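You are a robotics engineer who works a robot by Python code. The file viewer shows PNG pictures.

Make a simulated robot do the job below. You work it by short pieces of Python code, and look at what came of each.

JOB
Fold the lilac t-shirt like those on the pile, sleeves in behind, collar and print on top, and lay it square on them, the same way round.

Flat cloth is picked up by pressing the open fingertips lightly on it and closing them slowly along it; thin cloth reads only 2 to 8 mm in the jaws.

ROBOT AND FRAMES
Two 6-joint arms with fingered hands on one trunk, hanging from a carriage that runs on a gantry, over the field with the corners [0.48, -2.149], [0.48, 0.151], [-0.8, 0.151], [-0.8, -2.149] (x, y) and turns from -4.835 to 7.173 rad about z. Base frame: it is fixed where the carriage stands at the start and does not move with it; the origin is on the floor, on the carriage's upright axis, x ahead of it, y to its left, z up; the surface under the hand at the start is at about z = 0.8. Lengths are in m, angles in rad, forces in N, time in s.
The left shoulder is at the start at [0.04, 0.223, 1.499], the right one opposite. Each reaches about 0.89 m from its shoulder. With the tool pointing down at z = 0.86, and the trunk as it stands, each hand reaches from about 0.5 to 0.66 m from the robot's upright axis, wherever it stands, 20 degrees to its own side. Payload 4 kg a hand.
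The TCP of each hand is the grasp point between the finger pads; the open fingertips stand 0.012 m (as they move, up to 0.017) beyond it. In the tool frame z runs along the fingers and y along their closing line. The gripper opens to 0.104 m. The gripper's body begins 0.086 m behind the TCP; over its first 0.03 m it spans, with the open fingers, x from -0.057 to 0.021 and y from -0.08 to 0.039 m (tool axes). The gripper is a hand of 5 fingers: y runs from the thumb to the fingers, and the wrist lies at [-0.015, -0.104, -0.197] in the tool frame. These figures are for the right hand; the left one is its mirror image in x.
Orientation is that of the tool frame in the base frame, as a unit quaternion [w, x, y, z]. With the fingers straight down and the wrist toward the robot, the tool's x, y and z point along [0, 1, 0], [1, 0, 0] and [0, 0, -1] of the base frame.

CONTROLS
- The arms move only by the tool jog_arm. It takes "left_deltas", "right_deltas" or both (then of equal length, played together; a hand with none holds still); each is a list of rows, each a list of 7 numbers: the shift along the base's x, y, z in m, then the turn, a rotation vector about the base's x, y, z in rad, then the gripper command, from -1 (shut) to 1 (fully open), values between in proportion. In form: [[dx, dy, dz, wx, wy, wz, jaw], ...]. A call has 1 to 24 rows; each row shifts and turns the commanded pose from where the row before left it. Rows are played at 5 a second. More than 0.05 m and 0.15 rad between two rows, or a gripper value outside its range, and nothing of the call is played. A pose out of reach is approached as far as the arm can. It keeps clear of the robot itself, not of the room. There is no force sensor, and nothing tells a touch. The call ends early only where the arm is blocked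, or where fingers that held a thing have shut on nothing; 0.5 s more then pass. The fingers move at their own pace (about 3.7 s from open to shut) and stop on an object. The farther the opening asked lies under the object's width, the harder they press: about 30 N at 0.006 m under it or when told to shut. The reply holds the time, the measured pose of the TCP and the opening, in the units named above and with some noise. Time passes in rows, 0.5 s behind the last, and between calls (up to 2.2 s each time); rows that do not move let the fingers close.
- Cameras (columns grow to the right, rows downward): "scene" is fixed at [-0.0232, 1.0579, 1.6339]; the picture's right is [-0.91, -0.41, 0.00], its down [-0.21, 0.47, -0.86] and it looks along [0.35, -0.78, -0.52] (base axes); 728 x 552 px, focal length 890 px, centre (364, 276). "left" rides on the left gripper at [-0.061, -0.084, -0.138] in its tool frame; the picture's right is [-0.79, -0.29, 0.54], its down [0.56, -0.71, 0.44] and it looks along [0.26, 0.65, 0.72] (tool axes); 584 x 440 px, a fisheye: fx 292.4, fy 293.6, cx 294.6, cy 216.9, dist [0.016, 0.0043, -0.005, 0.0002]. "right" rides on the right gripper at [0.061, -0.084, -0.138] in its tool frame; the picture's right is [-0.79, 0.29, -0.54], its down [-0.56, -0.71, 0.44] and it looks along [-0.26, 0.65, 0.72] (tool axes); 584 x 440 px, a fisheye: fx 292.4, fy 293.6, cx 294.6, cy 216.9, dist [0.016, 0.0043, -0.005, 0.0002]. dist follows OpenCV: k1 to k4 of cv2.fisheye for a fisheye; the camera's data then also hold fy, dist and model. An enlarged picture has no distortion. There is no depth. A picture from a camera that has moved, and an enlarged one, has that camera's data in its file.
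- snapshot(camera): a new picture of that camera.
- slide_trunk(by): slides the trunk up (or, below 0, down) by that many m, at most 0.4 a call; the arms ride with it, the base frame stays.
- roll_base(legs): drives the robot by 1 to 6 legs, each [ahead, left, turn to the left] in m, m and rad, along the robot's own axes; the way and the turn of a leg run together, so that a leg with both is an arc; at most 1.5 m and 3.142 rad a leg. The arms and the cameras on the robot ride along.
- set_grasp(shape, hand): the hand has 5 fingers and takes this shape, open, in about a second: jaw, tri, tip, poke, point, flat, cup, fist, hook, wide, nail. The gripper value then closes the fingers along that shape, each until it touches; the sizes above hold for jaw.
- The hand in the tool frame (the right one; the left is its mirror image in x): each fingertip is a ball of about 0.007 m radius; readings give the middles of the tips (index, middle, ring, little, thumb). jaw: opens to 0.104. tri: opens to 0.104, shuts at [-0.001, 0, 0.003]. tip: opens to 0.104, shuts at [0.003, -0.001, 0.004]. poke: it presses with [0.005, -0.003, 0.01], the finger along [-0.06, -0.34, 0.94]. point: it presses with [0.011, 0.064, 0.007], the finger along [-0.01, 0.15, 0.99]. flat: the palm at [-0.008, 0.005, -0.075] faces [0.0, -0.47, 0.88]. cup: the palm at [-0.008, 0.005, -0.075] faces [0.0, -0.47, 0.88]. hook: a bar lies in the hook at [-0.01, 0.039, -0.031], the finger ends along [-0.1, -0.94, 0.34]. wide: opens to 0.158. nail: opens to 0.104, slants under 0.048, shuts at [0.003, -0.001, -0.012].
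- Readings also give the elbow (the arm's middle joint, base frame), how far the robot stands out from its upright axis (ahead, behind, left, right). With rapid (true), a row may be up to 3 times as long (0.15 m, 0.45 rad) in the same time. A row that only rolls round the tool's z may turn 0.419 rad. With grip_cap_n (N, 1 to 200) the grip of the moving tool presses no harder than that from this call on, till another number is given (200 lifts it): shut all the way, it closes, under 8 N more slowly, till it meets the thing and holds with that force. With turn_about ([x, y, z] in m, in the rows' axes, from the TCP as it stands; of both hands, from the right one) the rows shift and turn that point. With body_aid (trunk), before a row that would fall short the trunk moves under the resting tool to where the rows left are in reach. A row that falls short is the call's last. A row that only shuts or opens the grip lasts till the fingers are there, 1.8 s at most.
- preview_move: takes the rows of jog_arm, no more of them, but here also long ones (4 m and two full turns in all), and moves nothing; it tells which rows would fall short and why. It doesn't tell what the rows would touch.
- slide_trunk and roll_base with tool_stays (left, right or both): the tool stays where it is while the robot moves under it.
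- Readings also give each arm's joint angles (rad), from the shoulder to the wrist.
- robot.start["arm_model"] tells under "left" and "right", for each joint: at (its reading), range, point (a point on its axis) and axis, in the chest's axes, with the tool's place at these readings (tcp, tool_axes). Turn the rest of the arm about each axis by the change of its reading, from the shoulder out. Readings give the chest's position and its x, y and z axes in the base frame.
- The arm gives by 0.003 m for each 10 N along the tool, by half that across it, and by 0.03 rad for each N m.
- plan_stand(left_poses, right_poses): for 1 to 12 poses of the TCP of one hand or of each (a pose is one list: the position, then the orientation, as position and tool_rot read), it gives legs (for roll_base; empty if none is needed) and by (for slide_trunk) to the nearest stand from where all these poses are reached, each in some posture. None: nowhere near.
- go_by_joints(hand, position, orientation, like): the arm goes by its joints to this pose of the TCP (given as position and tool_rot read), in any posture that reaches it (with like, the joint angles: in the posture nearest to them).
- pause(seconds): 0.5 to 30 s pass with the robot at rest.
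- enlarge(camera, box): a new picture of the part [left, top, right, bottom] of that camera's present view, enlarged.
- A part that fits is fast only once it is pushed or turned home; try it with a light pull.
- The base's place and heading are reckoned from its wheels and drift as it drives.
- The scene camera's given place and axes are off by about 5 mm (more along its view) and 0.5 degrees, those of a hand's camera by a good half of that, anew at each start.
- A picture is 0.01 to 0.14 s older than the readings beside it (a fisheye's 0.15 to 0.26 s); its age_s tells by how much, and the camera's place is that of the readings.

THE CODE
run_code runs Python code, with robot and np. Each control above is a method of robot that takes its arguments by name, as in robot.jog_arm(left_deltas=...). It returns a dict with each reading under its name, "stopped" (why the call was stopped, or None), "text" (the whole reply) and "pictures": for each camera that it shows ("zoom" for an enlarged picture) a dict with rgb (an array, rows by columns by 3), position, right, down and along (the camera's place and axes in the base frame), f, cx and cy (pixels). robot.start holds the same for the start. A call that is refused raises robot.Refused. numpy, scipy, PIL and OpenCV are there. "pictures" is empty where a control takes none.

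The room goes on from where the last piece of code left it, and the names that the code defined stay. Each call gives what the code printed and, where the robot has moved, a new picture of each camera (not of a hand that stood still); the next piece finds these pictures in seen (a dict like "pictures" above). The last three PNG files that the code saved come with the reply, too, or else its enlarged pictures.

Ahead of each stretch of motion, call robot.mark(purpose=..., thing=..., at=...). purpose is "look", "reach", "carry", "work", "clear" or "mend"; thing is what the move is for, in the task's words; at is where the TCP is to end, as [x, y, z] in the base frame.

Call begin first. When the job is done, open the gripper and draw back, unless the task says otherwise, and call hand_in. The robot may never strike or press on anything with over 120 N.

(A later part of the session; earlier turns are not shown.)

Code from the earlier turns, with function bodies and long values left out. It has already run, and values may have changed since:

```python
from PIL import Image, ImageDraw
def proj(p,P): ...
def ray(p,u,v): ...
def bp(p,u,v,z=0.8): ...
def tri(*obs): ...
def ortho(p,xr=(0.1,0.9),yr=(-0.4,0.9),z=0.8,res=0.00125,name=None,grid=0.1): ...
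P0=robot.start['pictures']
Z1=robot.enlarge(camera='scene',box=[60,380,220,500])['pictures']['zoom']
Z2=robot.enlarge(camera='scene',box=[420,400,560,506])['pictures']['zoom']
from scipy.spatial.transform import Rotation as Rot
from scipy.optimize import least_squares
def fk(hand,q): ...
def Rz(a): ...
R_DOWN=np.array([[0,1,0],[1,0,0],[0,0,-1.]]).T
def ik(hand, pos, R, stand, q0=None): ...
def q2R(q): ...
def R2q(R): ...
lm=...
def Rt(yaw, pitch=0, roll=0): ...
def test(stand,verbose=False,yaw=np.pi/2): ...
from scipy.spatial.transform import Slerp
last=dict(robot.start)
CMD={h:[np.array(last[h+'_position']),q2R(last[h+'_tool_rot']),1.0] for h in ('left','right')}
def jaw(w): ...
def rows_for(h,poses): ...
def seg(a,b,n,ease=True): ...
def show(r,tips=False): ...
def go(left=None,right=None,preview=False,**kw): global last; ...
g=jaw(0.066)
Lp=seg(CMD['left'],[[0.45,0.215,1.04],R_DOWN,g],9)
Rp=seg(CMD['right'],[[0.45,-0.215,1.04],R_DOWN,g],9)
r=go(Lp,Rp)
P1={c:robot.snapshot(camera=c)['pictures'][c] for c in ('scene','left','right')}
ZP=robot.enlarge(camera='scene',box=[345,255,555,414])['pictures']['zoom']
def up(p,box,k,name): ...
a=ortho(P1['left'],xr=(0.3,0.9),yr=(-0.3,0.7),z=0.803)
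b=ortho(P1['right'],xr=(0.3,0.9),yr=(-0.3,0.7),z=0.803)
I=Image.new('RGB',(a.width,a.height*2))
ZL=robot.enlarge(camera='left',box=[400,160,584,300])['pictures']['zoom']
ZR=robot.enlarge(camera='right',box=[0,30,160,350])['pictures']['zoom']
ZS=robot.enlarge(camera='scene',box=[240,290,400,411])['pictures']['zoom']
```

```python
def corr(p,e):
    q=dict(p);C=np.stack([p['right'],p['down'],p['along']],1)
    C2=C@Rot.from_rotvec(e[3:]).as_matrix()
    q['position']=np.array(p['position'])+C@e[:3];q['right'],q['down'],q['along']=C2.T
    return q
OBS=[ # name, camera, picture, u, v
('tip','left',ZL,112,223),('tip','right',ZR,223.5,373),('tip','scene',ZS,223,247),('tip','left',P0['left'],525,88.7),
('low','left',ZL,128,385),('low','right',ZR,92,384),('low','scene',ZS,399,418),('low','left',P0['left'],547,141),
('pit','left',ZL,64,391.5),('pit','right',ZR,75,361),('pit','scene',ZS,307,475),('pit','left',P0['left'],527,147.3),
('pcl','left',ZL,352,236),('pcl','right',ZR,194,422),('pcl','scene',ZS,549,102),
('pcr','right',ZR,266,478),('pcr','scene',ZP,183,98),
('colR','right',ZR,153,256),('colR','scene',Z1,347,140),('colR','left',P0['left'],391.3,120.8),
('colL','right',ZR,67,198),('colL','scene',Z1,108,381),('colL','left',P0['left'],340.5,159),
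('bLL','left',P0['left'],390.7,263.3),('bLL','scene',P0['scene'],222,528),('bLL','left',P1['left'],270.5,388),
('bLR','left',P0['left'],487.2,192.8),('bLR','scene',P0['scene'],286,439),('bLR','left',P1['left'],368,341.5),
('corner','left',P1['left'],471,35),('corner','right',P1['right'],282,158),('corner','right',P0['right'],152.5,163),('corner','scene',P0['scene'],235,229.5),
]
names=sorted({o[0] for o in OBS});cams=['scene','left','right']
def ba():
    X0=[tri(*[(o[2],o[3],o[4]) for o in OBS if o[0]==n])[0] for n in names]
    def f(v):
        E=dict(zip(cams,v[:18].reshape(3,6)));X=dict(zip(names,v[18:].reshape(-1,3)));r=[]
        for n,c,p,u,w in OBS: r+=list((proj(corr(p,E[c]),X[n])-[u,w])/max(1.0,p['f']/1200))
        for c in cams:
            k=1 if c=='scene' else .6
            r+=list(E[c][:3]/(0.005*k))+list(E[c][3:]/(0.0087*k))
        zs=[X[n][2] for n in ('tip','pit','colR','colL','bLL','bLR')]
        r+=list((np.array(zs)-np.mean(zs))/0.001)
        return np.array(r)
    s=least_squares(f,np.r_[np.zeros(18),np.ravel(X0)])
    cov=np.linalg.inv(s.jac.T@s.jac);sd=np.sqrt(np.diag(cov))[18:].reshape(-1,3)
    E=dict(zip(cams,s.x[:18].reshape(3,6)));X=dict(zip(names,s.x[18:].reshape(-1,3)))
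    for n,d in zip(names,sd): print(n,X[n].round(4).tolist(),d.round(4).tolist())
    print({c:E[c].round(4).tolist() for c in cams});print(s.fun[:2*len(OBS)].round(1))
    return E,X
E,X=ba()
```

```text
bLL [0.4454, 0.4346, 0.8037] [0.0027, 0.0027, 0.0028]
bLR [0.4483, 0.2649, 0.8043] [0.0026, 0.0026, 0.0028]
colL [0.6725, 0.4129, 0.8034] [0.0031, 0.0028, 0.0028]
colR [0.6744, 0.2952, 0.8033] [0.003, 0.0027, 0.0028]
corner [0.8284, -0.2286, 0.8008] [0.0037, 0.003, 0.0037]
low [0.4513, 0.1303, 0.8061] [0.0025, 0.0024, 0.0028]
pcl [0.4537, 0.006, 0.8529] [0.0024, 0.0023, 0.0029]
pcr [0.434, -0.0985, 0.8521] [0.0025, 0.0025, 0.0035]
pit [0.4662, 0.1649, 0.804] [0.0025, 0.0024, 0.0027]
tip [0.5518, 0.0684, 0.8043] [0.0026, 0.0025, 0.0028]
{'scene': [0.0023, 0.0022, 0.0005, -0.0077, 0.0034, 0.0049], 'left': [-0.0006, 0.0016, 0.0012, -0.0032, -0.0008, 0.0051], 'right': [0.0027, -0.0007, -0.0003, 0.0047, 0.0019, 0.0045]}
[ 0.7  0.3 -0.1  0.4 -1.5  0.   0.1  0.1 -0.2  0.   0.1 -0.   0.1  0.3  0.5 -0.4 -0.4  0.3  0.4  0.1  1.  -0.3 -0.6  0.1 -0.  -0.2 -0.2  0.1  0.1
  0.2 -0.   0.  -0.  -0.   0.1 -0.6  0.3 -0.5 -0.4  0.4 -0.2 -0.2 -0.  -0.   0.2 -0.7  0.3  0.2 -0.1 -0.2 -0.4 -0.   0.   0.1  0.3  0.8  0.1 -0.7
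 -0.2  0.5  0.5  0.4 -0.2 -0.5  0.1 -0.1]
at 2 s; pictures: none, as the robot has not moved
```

```python
def C(p,c): return corr(p,E[c])
Lc=C(P0['left'],'left');Sc=C(P1['scene'],'scene')
print('hemR',bp(C(Z2,'scene'),438,258,0.804))
for k,(uv,_) in lm.items(): print(k,bp(Lc,*uv,0.804))
for n,(u,v,z) in {'pileFL':(44,252,.85),'pileFR':(281,61,.85),'pileNL':(478,420,.848),'pileNR':(682,215,.848),'botFL':(33,325,.81),'botNL':(447,502,.805)}.items(): print(n,bp(C(ZP,'scene'),u,v,z))
ortho(Lc,xr=(0.1,0.75),yr=(0.0,0.7),z=0.804,res=0.0007,name='a.png',grid=0.05)
ortho(Sc,xr=(0.1,0.75),yr=(0.0,0.7),z=0.804,res=0.0007,name='b.png',grid=0.05)
ortho(C(ZP,'scene'),xr=(0.15,0.55),yr=(-0.25,0.15),z=0.852,res=0.0005,name='op.png',grid=0.05)
st=(0,0,0,1.5)
for ahead in (0.35,0.40,0.45,0.5,0.55,0.6):
    for z in (0.815,0.9,1.02):
        o=[]
        for yaw,pitch,roll in ((0,0,0),(0,0,-0.25),(0,0,0.25),(-0.3,0,0)):
            q,e,m,pts=ik('left',[ahead,0.215,z],Rt(yaw,pitch,roll),st,last['left_joint angles']);o.append((round(e,3),pts[3][:2].round(3).tolist()))
        print(ahead,z,o)
```

```text
hemR [0.171 0.162 0.804]
collarL [0.671 0.414 0.804]
collarR [0.673 0.294 0.804]
bandLL [0.445 0.435 0.804]
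bandLR [0.448 0.265 0.804]
sleeveR_tip [0.553 0.068 0.804]
sleeveR_low [0.452 0.13  0.804]
pitR [0.465 0.164 0.804]
pitL [0.458 0.534 0.804]
sleeveL_low [0.445 0.567 0.804]
sleeveL_tip [0.555 0.619 0.804]
pileFL [0.443 0.042 0.85 ]
pileFR [ 0.405 -0.152  0.85 ]
pileNL [0.232 0.076 0.848]
pileNR [ 0.193 -0.104  0.848]
botFL [0.448 0.044 0.81 ]
botNL [0.241 0.08  0.805]
0.35 0.815 [(np.float64(0.0), [-0.026, 0.177]), (np.float64(0.0), [-0.025, 0.22]), (np.float64(0.0), [-0.023, 0.154]), (np.float64(0.0), [-0.021, 0.203])]
0.35 0.9 [(np.float64(0.0), [-0.053, 0.16]), (np.float64(0.0), [-0.056, 0.217]), (np.float64(0.0), [-0.049, 0.119]), (np.float64(0.0), [-0.048, 0.195])]
0.35 1.02 [(np.float64(0.0), [-0.05, 0.124]), (np.float64(0.0), [-0.063, 0.212]), (np.float64(0.016), [-0.043, 0.089]), (np.float64(0.0), [-0.048, 0.178])]
0.4 0.815 [(np.float64(0.0), [0.02, 0.181]), (np.float64(0.0), [0.022, 0.22]), (np.float64(0.0), [0.023, 0.158]), (np.float64(0.0), [0.026, 0.205])]
0.4 0.9 [(np.float64(0.0), [-0.007, 0.167]), (np.float64(0.0), [-0.009, 0.218]), (np.float64(0.0), [-0.004, 0.128]), (np.float64(0.0), [-0.001, 0.198])]
0.4 1.02 [(np.float64(0.0), [-0.002, 0.138]), (np.float64(0.0), [-0.012, 0.214]), (np.float64(0.005), [0.001, 0.089]), (np.float64(0.0), [0.002, 0.184])]
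0.45 0.815 [(np.float64(0.0), [0.069, 0.184]), (np.float64(0.0), [0.072, 0.221]), (np.float64(0.0), [0.073, 0.164]), (np.float64(0.0), [0.077, 0.207])]
0.45 0.9 [(np.float64(0.0), [0.041, 0.173]), (np.float64(0.0), [0.04, 0.218]), (np.float64(0.0), [0.043, 0.138]), (np.float64(0.0), [0.048, 0.201])]
0.45 1.02 [(np.float64(0.0), [0.045, 0.15]), (np.float64(0.0), [0.039, 0.215]), (np.float64(0.0), [0.045, 0.099]), (np.float64(0.0), [0.051, 0.19])]
0.5 0.815 [(np.float64(0.0), [0.124, 0.188]), (np.float64(0.0), [0.128, 0.221]), (np.float64(0.0), [0.128, 0.171]), (np.float64(0.0), [0.132, 0.208])]
0.5 0.9 [(np.float64(0.0), [0.091, 0.178]), (np.float64(0.0), [0.091, 0.219]), (np.float64(0.0), [0.092, 0.148]), (np.float64(0.0), [0.099, 0.203])]
0.5 1.02 [(np.float64(0.0), [0.092, 0.161]), (np.float64(0.0), [0.088, 0.216]), (np.float64(0.0), [0.091, 0.117]), (np.float64(0.0), [0.099, 0.195])]
0.55 0.815 [(np.float64(0.0), [0.187, 0.192]), (np.float64(0.0), [0.194, 0.222]), (np.float64(0.0), [0.194, 0.181]), (np.float64(0.0), [0.197, 0.21])]
0.55 0.9 [(np.float64(0.0), [0.142, 0.184]), (np.float64(0.0), [0.144, 0.219]), (np.float64(0.0), [0.144, 0.157]), (np.float64(0.0), [0.151, 0.206])]
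0.55 1.02 [(np.float64(0.0), [0.139, 0.17]), (np.float64(0.0), [0.136, 0.217]), (np.float64(0.0), [0.137, 0.132]), (np.float64(0.0), [0.146, 0.2])]
0.6 0.815 [(np.float64(0.011), [0.269, 0.199]), (np.float64(0.012), [0.277, 0.224]), (np.float64(0.014), [0.267, 0.204]), (np.float64(0.012), [0.28, 0.212])]
0.6 0.9 [(np.float64(0.0), [0.198, 0.188]), (np.float64(0.0), [0.202, 0.22]), (np.float64(0.0), [0.201, 0.165]), (np.float64(0.0), [0.208, 0.208])]
0.6 1.02 [(np.float64(0.0), [0.185, 0.178]), (np.float64(0.0), [0.184, 0.218]), (np.float64(0.0), [0.184, 0.145]), (np.float64(0.0), [0.193, 0.203])]
at 2 s; pictures: a.png, b.png, op.png
```

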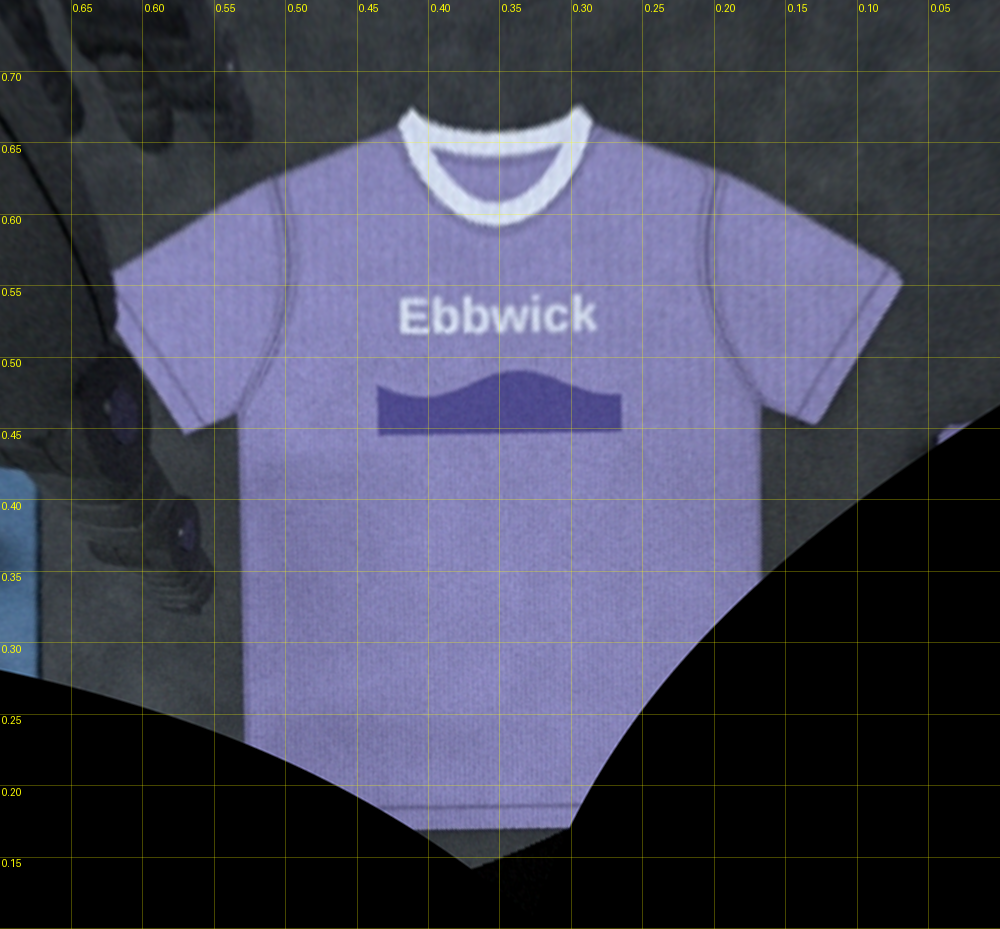

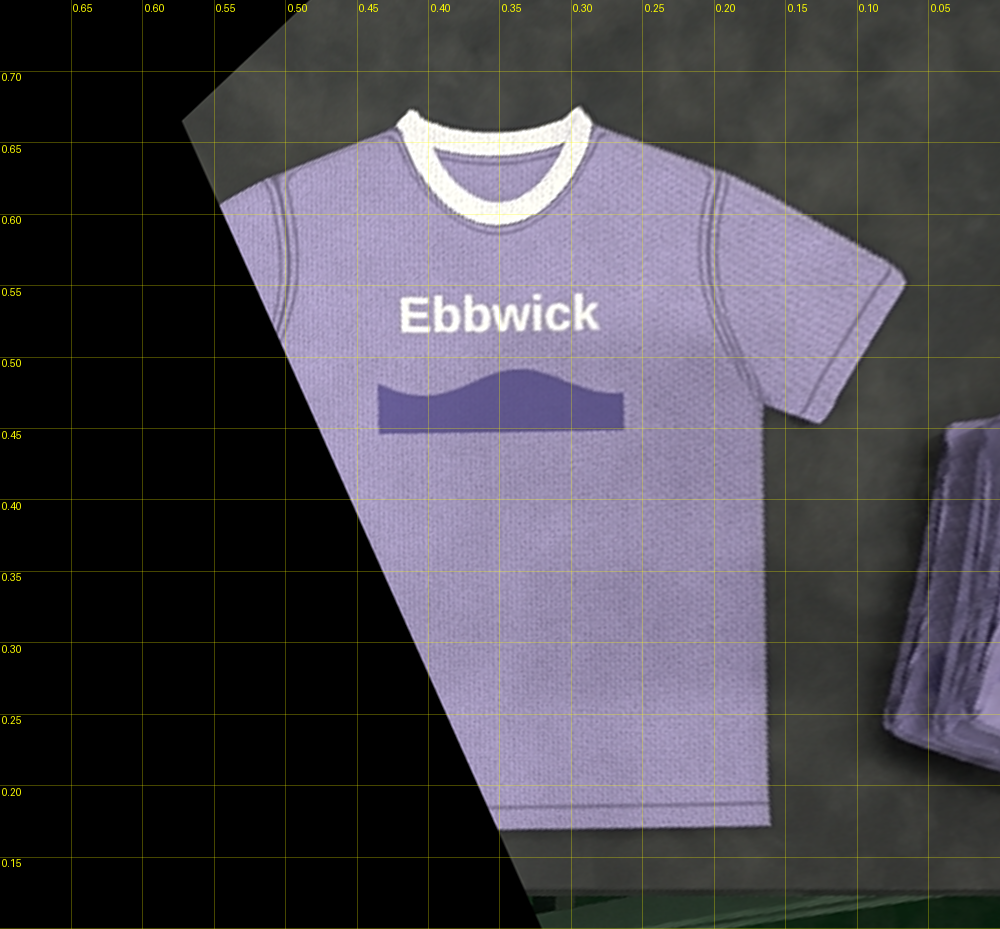

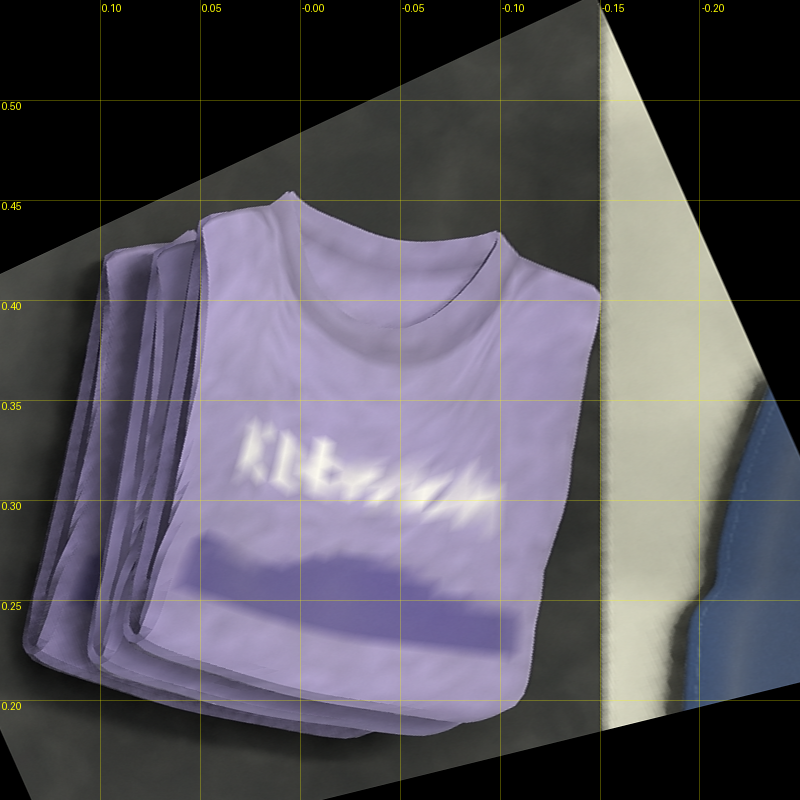

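```python
def cur_stand():
    x,y,h=last['robot x, y, heading'];return (x,y,h,last['chest position'][2])
def hyp(stand,Lp,Rp):
    c=cur_stand();H=Rz(c[2]-stand[2])
    def T(ps): return [[H@(np.array(p)-[stand[0],stand[1],stand[3]])+[c[0],c[1],c[3]],H@R,g] for p,R,g in ps]
    r=robot.preview_move(left_deltas=rows_for('left',T(Lp)),right_deltas=rows_for('right',T(Rp)))
    return [l[:230] for l in r['text'].split('\n') if 'fingertips' not in l]
H90=np.pi/2
def pair(y,z,pitch=0,roll=0,g=0.3,xl=0.195,xr=0.617):
    return [[xl,y-0.0037,z],Rt(H90,pitch,-roll),g],[[xr,y+0.0037,z],Rt(H90,pitch,roll),g]
for ys,zc,roll in [(-0.24,1.4,0),(-0.27,1.4,0),(-0.27,1.4,0.15),(-0.24,1.45,0),(-0.24,1.45,0.15),(-0.2,1.5,0),(-0.2,1.5,0.15)]:
    seq=[pair(0.25,0.9),pair(0.25,0.812),pair(0.41,0.99,0,roll),pair(0.32,0.9,0.25,roll),pair(0.22,0.825,0.35,0),pair(0.3,0.9),pair(0.39,0.812),pair(0.24,0.985,-0.2,roll),pair(0.37,0.825,-0.35)]
    print(ys,zc,roll,hyp((0.406,ys,H90,zc),[s[0] for s in seq],[s[1] for s in seq]))
```

```text
-0.24 1.4 0 ["left hand would fall short: row 8 (row 8: the arm would meet the robot's body; short by 0.009 m and 0.0 rad; another posture of the arm reaches the last pose; with body_aid the robot looks for a place from which the rows are in re", "right hand would fall short: row 8 (row 8: the arm would meet the robot's body; short by 0.04 m and 0.035 rad; another posture of the arm reaches the last pose; with body_aid the robot looks for a place from which the rows are in "]
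-0.27 1.4 0 ['left hand would fall short: row 9 (row 9: the arm is stretched; short by 0.007 m and 0.0 rad; the last pose is in reach with the trunk moved by -0.1 m; with body_aid the robot looks for a place from which the rows are in reach)', "right hand would fall short: row 8, 9 (row 8: the arm would meet the robot's body; short by 0.007 m and 0.0 rad; the last pose is in reach with the trunk moved by -0.15 m; with body_aid the robot looks for a place from which the r"]
-0.27 1.4 0.15 ['left hand would fall short: row 9 (row 9: the arm is stretched; short by 0.007 m and 0.0 rad; the last pose is in reach with the trunk moved by -0.1 m; with body_aid the robot looks for a place from which the rows are in reach)', 'right hand would fall short: row 9 (row 9: the arm is stretched; short by 0.014 m and 0.017 rad; the last pose is in reach with the trunk moved by -0.15 m; with body_aid the robot looks for a place from which the rows are in reach']
-0.24 1.45 0 ['left hand would fall short: row 9 (row 9: the arm is stretched; short by 0.011 m and 0.0 rad; the last pose is in reach with the trunk moved by -0.1 m; with body_aid the robot looks for a place from which the rows are in reach)', "right hand would fall short: row 8, 9 (row 8: the arm would meet the robot's body; short by 0.004 m and 0.0 rad; the last pose is in reach with the trunk moved by -0.15 m; with body_aid the robot looks for a place from which the r"]
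-0.24 1.45 0.15 ['left hand would fall short: row 9 (row 9: the arm is stretched; short by 0.011 m and 0.017 rad; the last pose is in reach with the trunk moved by -0.1 m; with body_aid the robot looks for a place from which the rows are in reach)', 'right hand would fall short: row 9 (row 9: the arm is stretched; short by 0.017 m and 0.017 rad; the last pose is in reach with the trunk moved by -0.15 m; with body_aid the robot looks for a place from which the rows are in reach']
-0.2 1.5 0 ["left hand would fall short: row 5, 7, 9 (row 5: the arm can't take that pose from this posture; short by 0.031 m and 0.035 rad; the last pose is in reach with the trunk moved by -0.1 m; with body_aid the robot looks for a place fr", "right hand would fall short: row 5, 7, 9 (row 5: the arm can't take that pose from this posture; short by 0.022 m and 0.035 rad; the last pose is in reach with the trunk moved by -0.1 m; with body_aid the robot looks for a place f"]
-0.2 1.5 0.15 ["left hand would fall short: row 5, 7, 9 (row 5: the arm can't take that pose from this posture; short by 0.019 m and 0.035 rad; the last pose is in reach with the trunk moved by -0.1 m; with body_aid the robot looks for a place fr", "right hand would fall short: row 5, 7, 9 (row 5: the arm can't take that pose from this posture; short by 0.019 m and 0.035 rad; the last pose is in reach with the trunk moved by -0.1 m; with body_aid the robot looks for a place f"]
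at 2 s; pictures: scene
```

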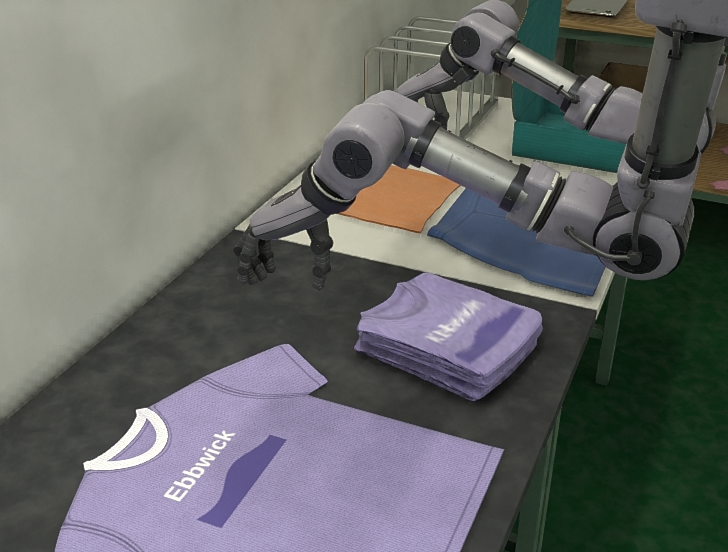

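```python
def leg_to(x,y,h):
    cx,cy,ch,_=cur_stand();d=Rz(-ch)[:2,:2]@np.array([x-cx,y-cy]);th=h-ch
    V=np.eye(2) if abs(th)<1e-6 else np.array([[np.sin(th),-(1-np.cos(th))],[1-np.cos(th),np.sin(th)]])/th
    a=np.linalg.solve(V,d);return [float(a[0]),float(a[1]),float(th)]
def sync():
    for h in ('left','right'):
        CMD[h][0]=np.array(last[h+'_position']);CMD[h][1]=q2R(last[h+'_tool_rot'])
leg=leg_to(0.406,-0.25,H90);print(leg)
robot.mark(purpose='reach',thing='lilac t-shirt',at=[0.195,0.246,0.83])
last=robot.roll_base(legs=[leg]);print(last['text'])
if last['stopped'] is None and abs(last['robot x, y, heading'][1]+0.25)<0.03:
    last=robot.slide_trunk(by=-0.1);print(last['text'])
sync()
```

```text
[0.12153875821569585, -0.5175484100143662, 1.5677963267948967]
time_s: 6.7
left_position: [0.1859, 0.1931, 1.04]
left_tool_rot: [0.001, -0.002, 1.0, -0.001]
left_width: 0.0654
left_shape: jaw
left_fingertips: [[-0.0091, 0.0395, 0.0049], [0.0102, 0.0405, 0.0042], [0.0285, 0.0394, 0.0004], [0.052, 0.0403, -0.0119], [-0.0007, -0.0412, 0.003]]
left_joint angles: [-0.063, -0.206, 0.0, 1.998, -0.162, -1.283, -0.087]
left_elbow: [0.254, -0.206, 1.161]
right_position: [0.6275, 0.2004, 1.0424]
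right_tool_rot: [0.001, 0.0, 1.0, 0.0]
right_width: 0.0667
right_shape: jaw
right_fingertips: [[0.0086, 0.04, 0.0039], [-0.0108, 0.0398, 0.0037], [-0.0288, 0.0396, 0.0001], [-0.0507, 0.0381, -0.0112], [-0.0004, -0.0412, 0.0027]]
right_joint angles: [-0.044, -0.201, 0.0, 1.984, -0.162, -1.288, -0.082]
right_elbow: [0.561, -0.199, 1.161]
trunk travel left (down, up): [-0.672, 0.128]
robot x, y, heading: [0.4078, -0.2552, 1.573]
stands out: [0.52, 0.09, 0.29, 0.29]
chest position: [0.407, -0.2545, 1.4994]
chest axes: [[-0.002, 1.0, 0.0001], [-1.0, -0.002, -0.0001], [-0.0001, -0.0001, 1.0]]
cut short: leg 1
time_s: 8.5
left_position: [0.186, 0.1929, 0.941]
left_tool_rot: [0.001, -0.002, 1.0, 0.0]
left_width: 0.0654
left_shape: jaw
left_fingertips: [[-0.0091, 0.0395, 0.0049], [0.0102, 0.0405, 0.0042], [0.0285, 0.0394, 0.0004], [0.052, 0.0403, -0.0119], [-0.0007, -0.0412, 0.003]]
left_joint angles: [-0.063, -0.208, 0.0, 2.0, -0.164, -1.285, -0.087]
left_elbow: [0.255, -0.206, 1.062]
right_position: [0.6276, 0.2003, 0.9424]
right_tool_rot: [0.001, 0.0, 1.0, 0.0]
right_width: 0.0667
right_shape: jaw
right_fingertips: [[0.0086, 0.04, 0.0039], [-0.0108, 0.0398, 0.0037], [-0.0288, 0.0396, 0.0001], [-0.0507, 0.0381, -0.0112], [-0.0004, -0.0412, 0.0027]]
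right_joint angles: [-0.045, -0.201, 0.0, 1.984, -0.162, -1.288, -0.082]
right_elbow: [0.562, -0.199, 1.061]
trunk travel left (down, up): [-0.572, 0.228]
robot x, y, heading: [0.408, -0.2552, 1.573]
stands out: [0.52, 0.09, 0.29, 0.29]
chest position: [0.4071, -0.2545, 1.3995]
chest axes: [[-0.0022, 1.0, 0.0], [-1.0, -0.0022, 0.0], [0.0, 0.0, 1.0]]
at 8 s; pictures: scene, right, left
```

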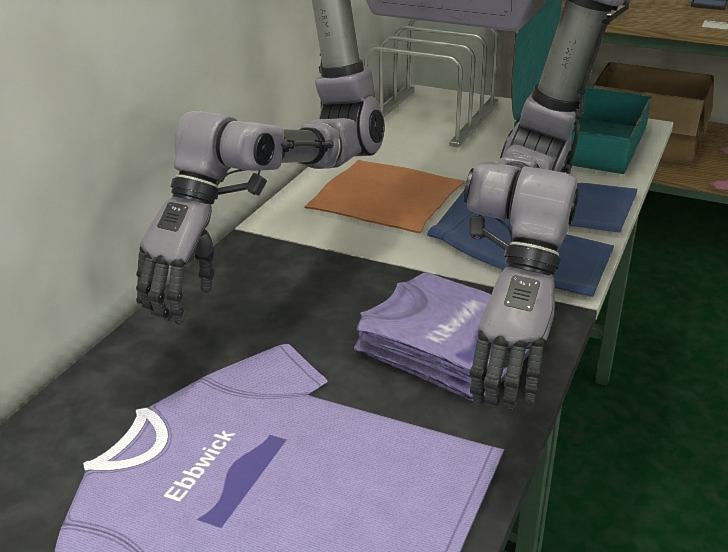

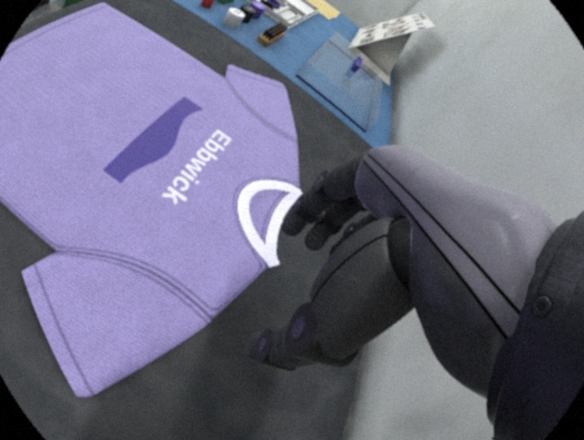

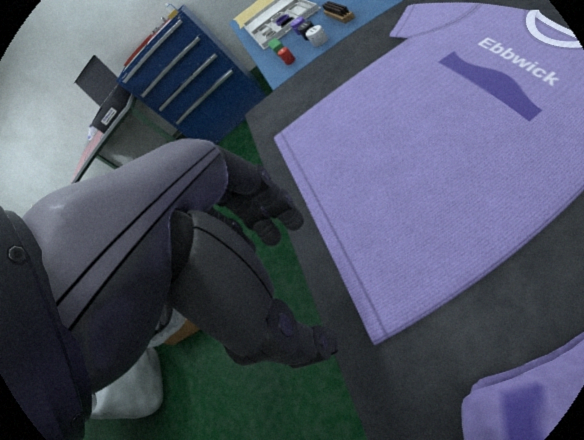

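```python
P2={c:seen[c] for c in ('scene','left','right')}
ortho(C(P2['left'],'left'),xr=(0.1,0.75),yr=(0.0,0.7),z=0.804,res=0.0007,name='a.png',grid=0.05)
ortho(C(P2['right'],'right'),xr=(0.1,0.75),yr=(0.0,0.7),z=0.804,res=0.0007,name='b.png',grid=0.05)
l=C(P2['left'],'left');r_=C(P2['right'],'right')
print('hemR',bp(l,374.5,345,.804),'hemL',bp(l,274,137,.804),bp(r_,103,3,.804))
print('bLL',tri((l,439,62),(r_,186,96)));print('bLR',tri((l,531,121),(r_,104,170)))
print('tip',bp(r_,82,398,.804),'low',bp(r_,22,272,.806),'pit',bp(r_,54,250,.804),'colR',bp(r_,279,264,.804))
```

```text
hemR [0.172 0.163 0.804] hemL [0.167 0.529 0.804] [0.166 0.527 0.804]
bLL (array([0.446, 0.436, 0.804]), [array([-0.4, -0.5]), array([-0.4,  0.5])])
bLR (array([0.449, 0.265, 0.805]), [array([-0.5, -0.7]), array([-0.5,  0.7])])
tip [0.555 0.072 0.804] low [0.452 0.131 0.806] pit [0.464 0.167 0.804] colR [0.671 0.294 0.804]
at 8 s; pictures: a.png, b.png
```

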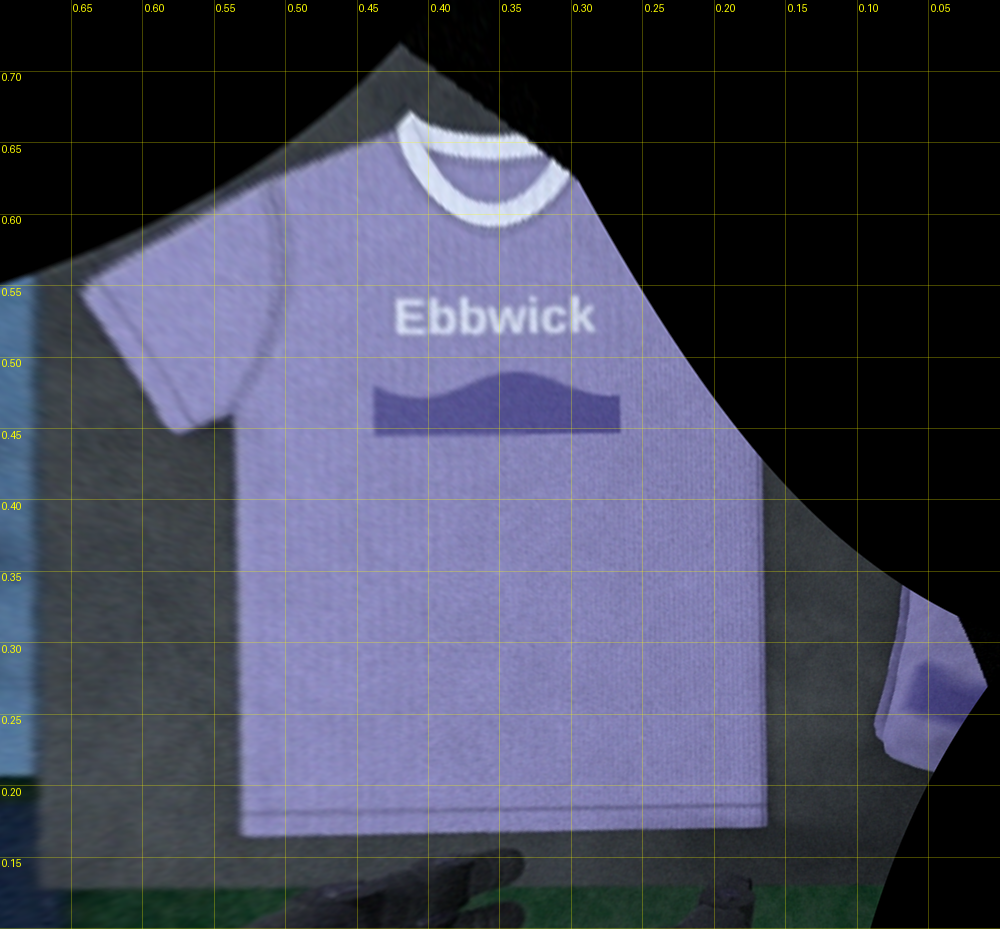

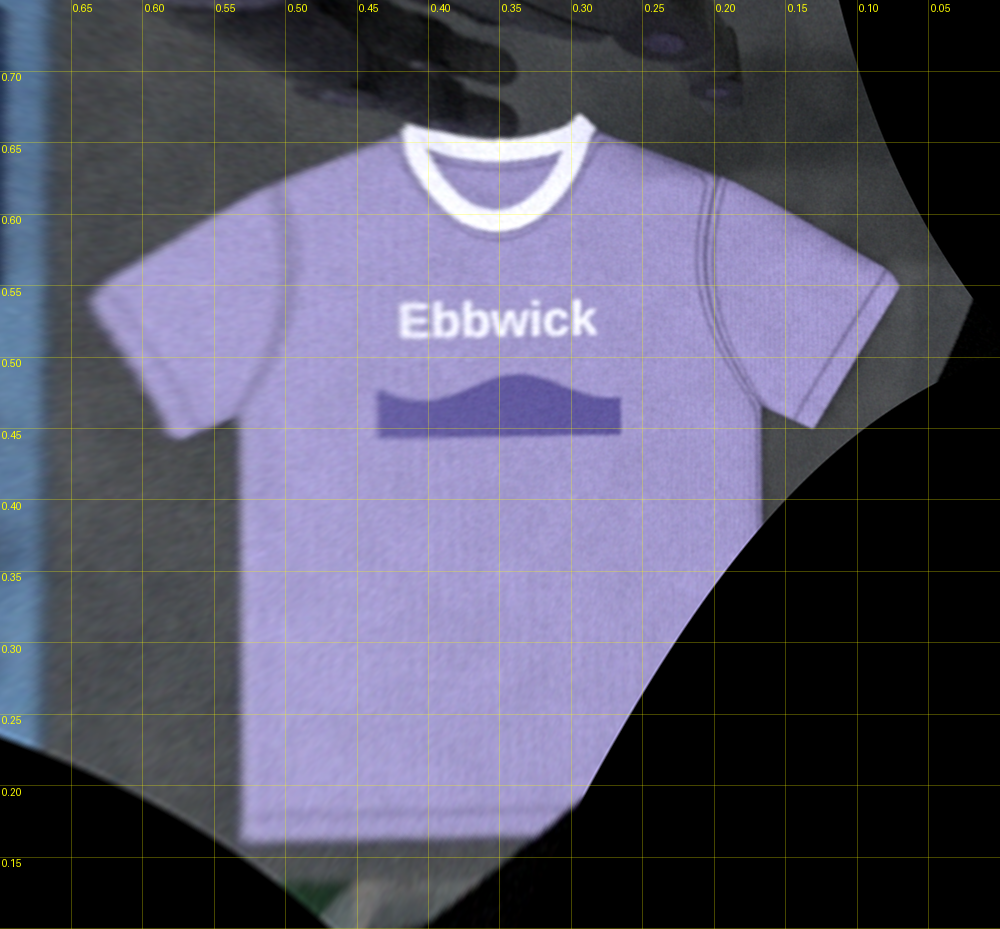

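```python
RH=Rt(H90)
Lp=seg(CMD['left'],[[0.195,0.246,0.835],RH,g],5)+[[[0.195,0.246,z],RH,g] for z in (0.824,0.817,0.813)]
Rp=seg(CMD['right'],[[0.615,0.253,0.835],RH,g],5)+[[[0.615,0.253,z],RH,g] for z in (0.824,0.817,0.813)]
pv=go(Lp,Rp,preview=True)
if 'fall short' not in pv['text']:
    robot.mark(purpose='reach',thing='lilac t-shirt, side fold line at hem and shoulder',at=[0.195,0.246,0.813])
    r=go(Lp,Rp);show(r,True)
```

```text
every row is in reach
left fingertips at the last pose, as now bent (base frame): [[0.204, 0.286, 0.808], [0.185, 0.286, 0.808], [0.166, 0.286, 0.812], [0.143, 0.286, 0.824], [0.195, 0.205, 0.809]]
right fingertips at the last pose, as now bent (base frame): [[0.606, 0.293, 0.809], [0.625, 0.293, 0.809], [0.644, 0.293, 0.813], [0.666, 0.292, 0.825], [0.615, 0.212, 0.81]]
t 10.3 stopped None
left [0.1948, 0.247, 0.8139] cmd [0.195, 0.246, 0.813] w 0.0654 rot err [ 0.004 -0.     0.002]
    [[-0.0091, 0.0395, 0.0049], [0.0102, 0.0405, 0.0042], [0.0285, 0.0394, 0.0004], [0.052, 0.0403, -0.0119], [-0.0007, -0.0412, 0.003]]
right [0.6151, 0.2536, 0.8135] cmd [0.615, 0.253, 0.813] w 0.067 rot err [ 0.002 -0.002  0.002]
    [[0.0086, 0.04, 0.0039], [-0.0108, 0.0398, 0.0037], [-0.0288, 0.0396, 0.0001], [-0.0507, 0.0381, -0.0112], [-0.0004, -0.0412, 0.0027]]
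at 10 s; pictures: scene, right, left
```

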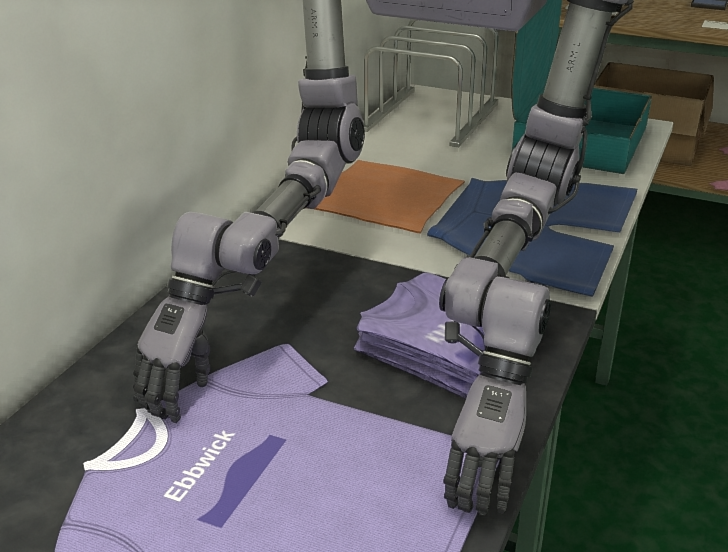

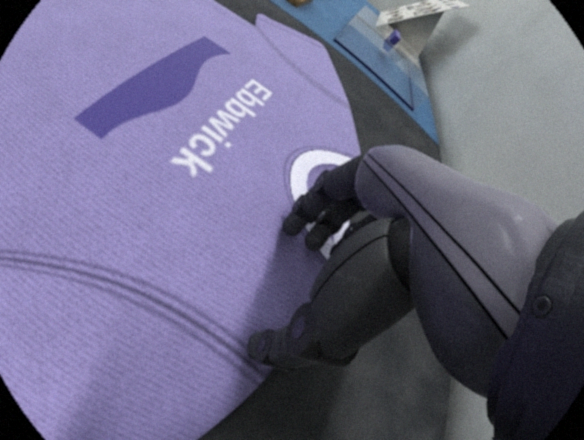

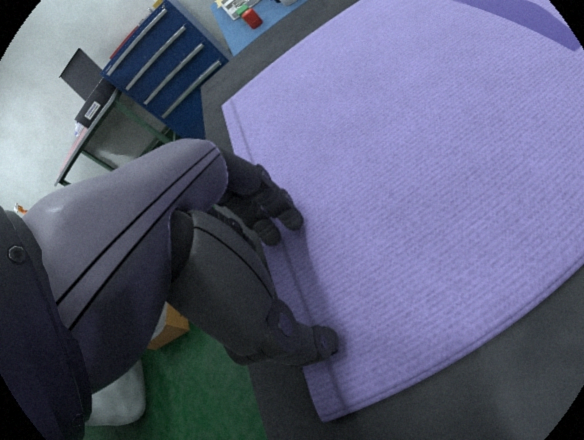

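```python
a=robot.enlarge(camera='scene',box=[425,455,545,546])
b=robot.enlarge(camera='scene',box=[115,350,235,441])
c=robot.enlarge(camera='left',box=[240,190,400,400])
```

```text
at 10 s; pictures: 030_zoom.png, 031_zoom.png, 032_zoom.png
```

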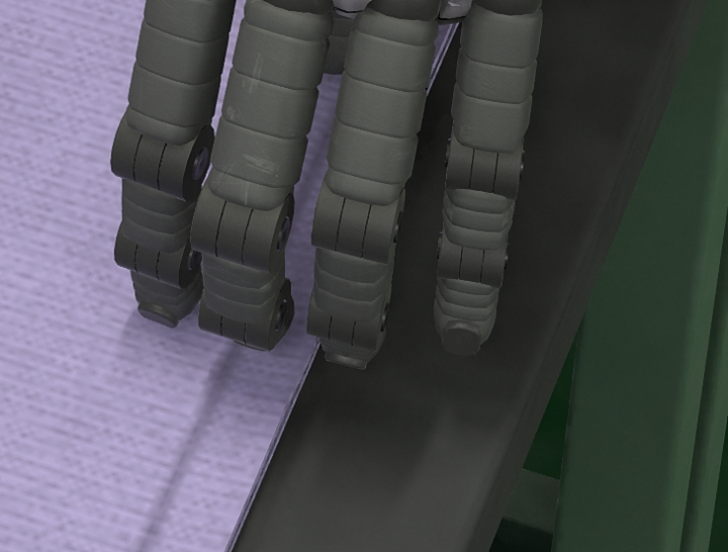

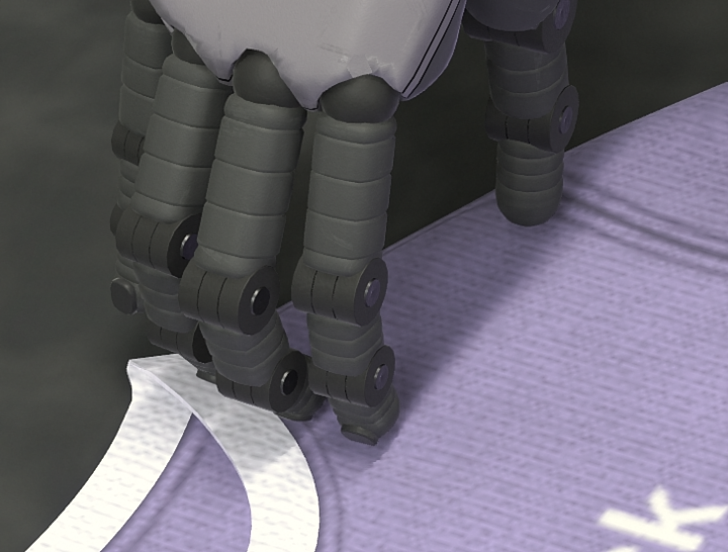

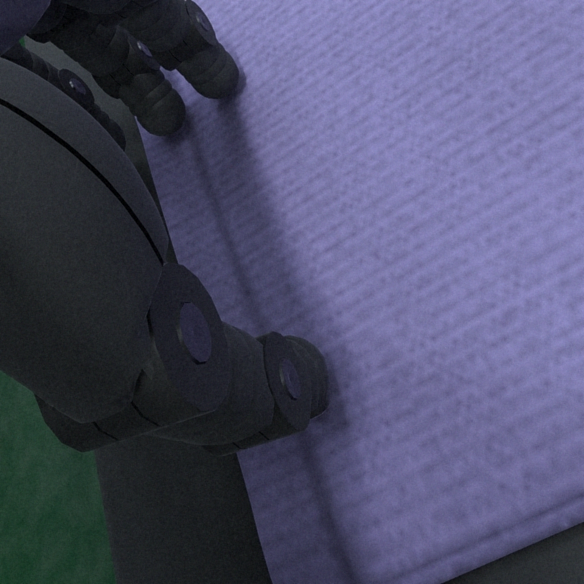

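```python
def at(h,dp=(0,0,0),g=None,R=None): 
    return [CMD[h][0]+np.array(dp,float),CMD[h][1] if R is None else R,CMD[h][2] if g is None else g]
ws=list(np.linspace(0.061,0.0,13))
Lp=[at('left',(0,0,-0.0022))]+[at('left',(0,0,-0.0022),jaw(w)) for w in ws]
Rp=[at('right',(0,0,-0.0022))]+[at('right',(0,0,-0.0022),jaw(w)) for w in ws]
robot.mark(purpose='reach',thing='lilac t-shirt, side fold line at hem and shoulder',at=[0.195,0.246,0.811])
r=go(Lp,Rp);show(r,True)
a=robot.enlarge(camera='scene',box=[400,420,560,541])
b=robot.enlarge(camera='scene',box=[100,320,260,441])
c=robot.enlarge(camera='left',box=[220,190,400,400])
```

```text
t 17.8 stopped None
left [0.1951, 0.2478, 0.8128] cmd [0.195, 0.246, 0.8108] w 0.0096 rot err [ 0.006 -0.002  0.002]
    [[-0.0067, 0.0107, 0.0027], [0.0101, 0.0132, 0.0028], [0.0262, 0.0078, 0.0003], [0.0453, 0.0099, -0.0118], [-0.0008, -0.0046, -0.0002]]
right [0.6148, 0.2541, 0.8128] cmd [0.615, 0.253, 0.8108] w 0.0093 rot err [ 0.004 -0.002  0.002]
    [[0.0064, 0.0114, 0.0041], [-0.01, 0.0142, 0.0034], [-0.0276, 0.0085, 0.0009], [-0.0451, 0.0094, -0.0122], [0.0012, -0.0016, -0.0015]]
at 18 s; pictures: scene, right, left, 034_zoom.png, 035_zoom.png, 036_zoom.png
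```

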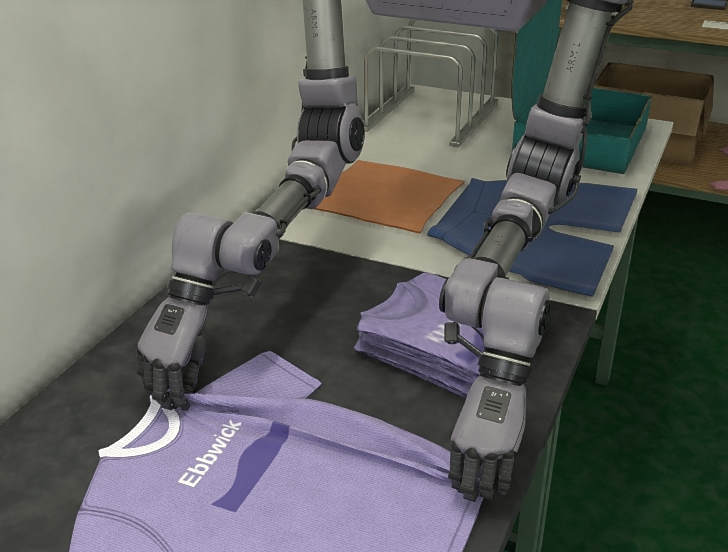

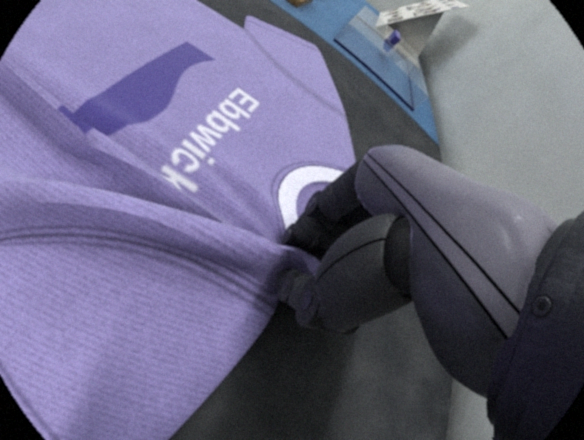

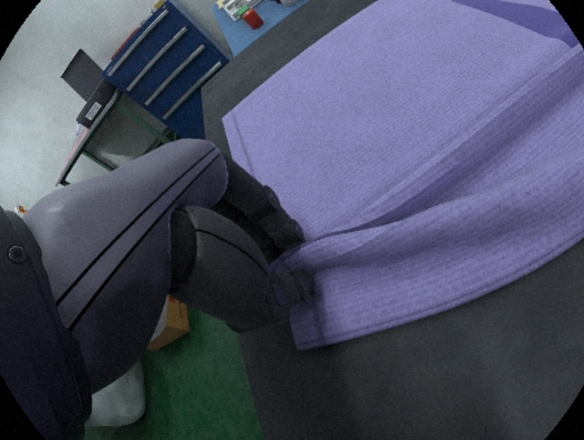

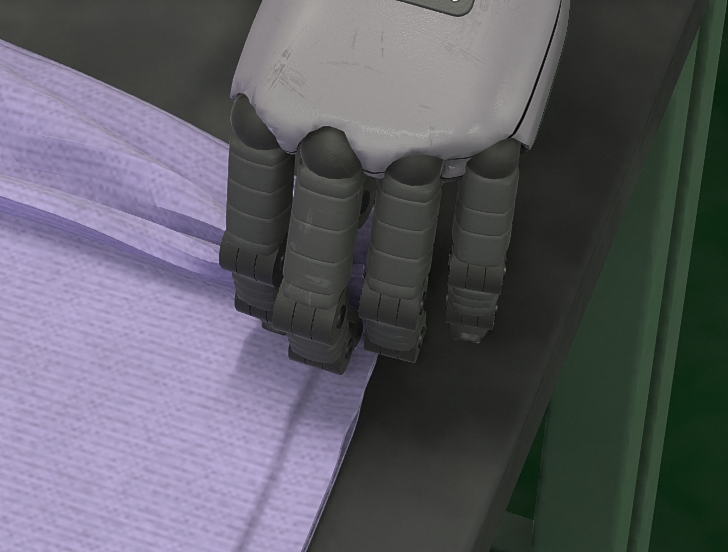

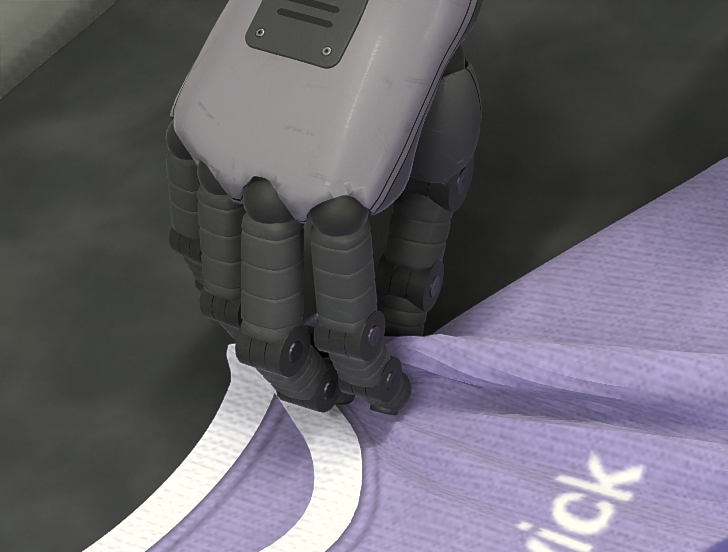

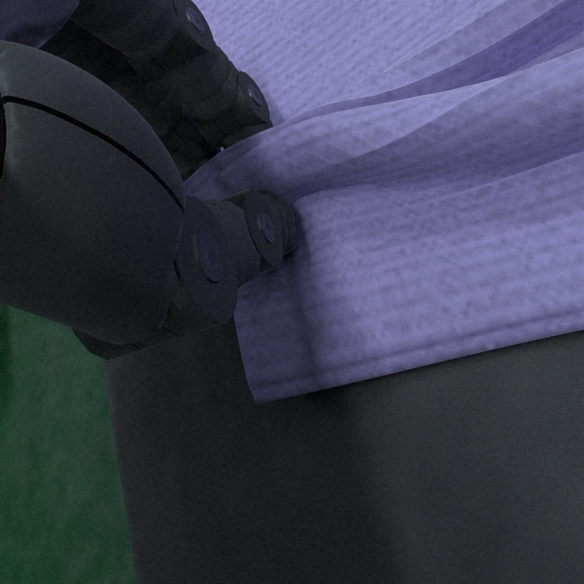

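```python
def curve(a,pts,n):
    # smooth path through poses a, *pts ; even steps, eased ends
    from scipy.interpolate import PchipInterpolator
    K=[a]+list(pts);P=np.array([k[0] for k in K],float)
    d=np.r_[0,np.cumsum(np.linalg.norm(np.diff(P,axis=0),axis=1)+1e-4)];d/=d[-1]
    f=PchipInterpolator(d,P);sl=Slerp(d,Rot.from_matrix(np.stack([k[1] for k in K])));G=[k[2] for k in K]
    out=[]
    for i in range(1,n+1):
        s=i/n;s=min(1,0.5*s+0.5*(0.5-0.5*np.cos(np.pi*s)))
        out.append([f(s),sl(s).as_matrix(),float(np.interp(s,d,G))])
    return out
Lp=curve(CMD['left'],[[[0.194,0.256,0.84],RH,-1],[[0.192,0.396,0.99],RH,-1]],14)
Rp=curve(CMD['right'],[[[0.616,0.263,0.84],RH,-1],[[0.618,0.403,0.99],RH,-1]],14)
pv=go(Lp,Rp,preview=True)
if 'fall short' not in pv['text']:
    robot.mark(purpose='work',thing='lilac t-shirt, first side and sleeve in behind',at=[0.192,0.396,0.99])
    r=go(Lp,Rp);show(r,True)
```

```text
every row is in reach
left fingertips at the last pose, as now bent (base frame): [[0.198, 0.407, 0.986], [0.182, 0.409, 0.986], [0.166, 0.404, 0.989], [0.147, 0.405, 1.001], [0.193, 0.391, 0.989]]
right fingertips at the last pose, as now bent (base frame): [[0.611, 0.415, 0.986], [0.628, 0.417, 0.987], [0.645, 0.411, 0.989], [0.663, 0.412, 1.002], [0.618, 0.402, 0.991]]
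t 21.1 stopped None
left [0.1919, 0.3961, 0.989] cmd [0.192, 0.396, 0.99] w 0.0034 rot err [-0.002  0.     0.002]
    [[-0.0062, 0.0109, 0.0032], [0.0101, 0.0111, 0.0041], [0.0256, 0.0037, 0.0002], [0.0438, 0.0057, -0.012], [-0.0006, -0.0046, 0.0002]]
right [0.6185, 0.403, 0.9899] cmd [0.618, 0.403, 0.99] w 0.0037 rot err [-0.002 -0.002  0.   ]
    [[0.0071, 0.0134, 0.0053], [-0.0097, 0.0127, 0.0054], [-0.0257, 0.0048, 0.001], [-0.0447, 0.0062, -0.012], [0.0002, -0.0001, -0.0009]]
at 21 s; pictures: scene, right, left
```

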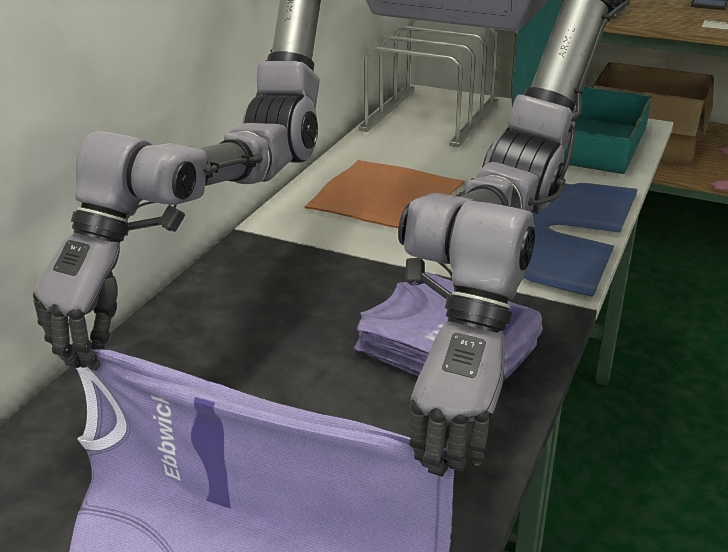

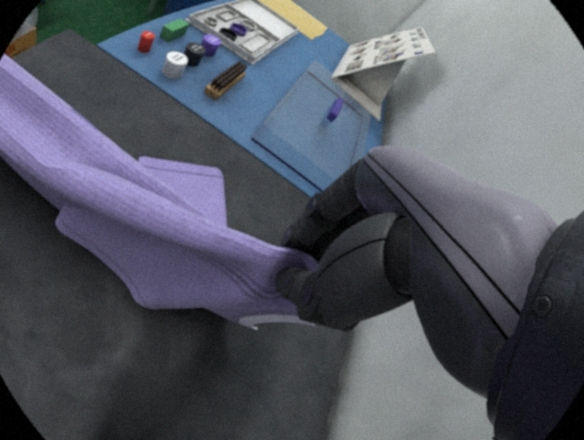

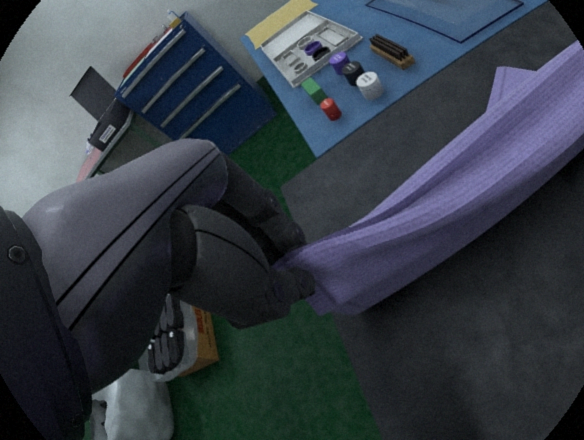

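```python
ZA=robot.enlarge(camera='right',box=[0,40,340,360])['pictures']['zoom']
ZB=robot.enlarge(camera='left',box=[260,30,584,340])['pictures']['zoom']
ZC=robot.enlarge(camera='scene',box=[60,300,480,552])['pictures']['zoom']
P3=dict(seen)
r_=C(P3['right'],'right')
for n,uv in {'tip':(143,307),'low':(57,220)}.items():
    for z in (0.82,0.85,0.88): print(n,bp(r_,*uv,z))
```

```text
tip [0.554 0.381 0.82 ]
tip [0.555 0.375 0.85 ]
tip [0.555 0.369 0.88 ]
low [0.424 0.402 0.82 ]
low [0.437 0.394 0.85 ]
low [0.45  0.386 0.88 ]
at 22 s; pictures: 041_zoom.png, 042_zoom.png, 043_zoom.png
```

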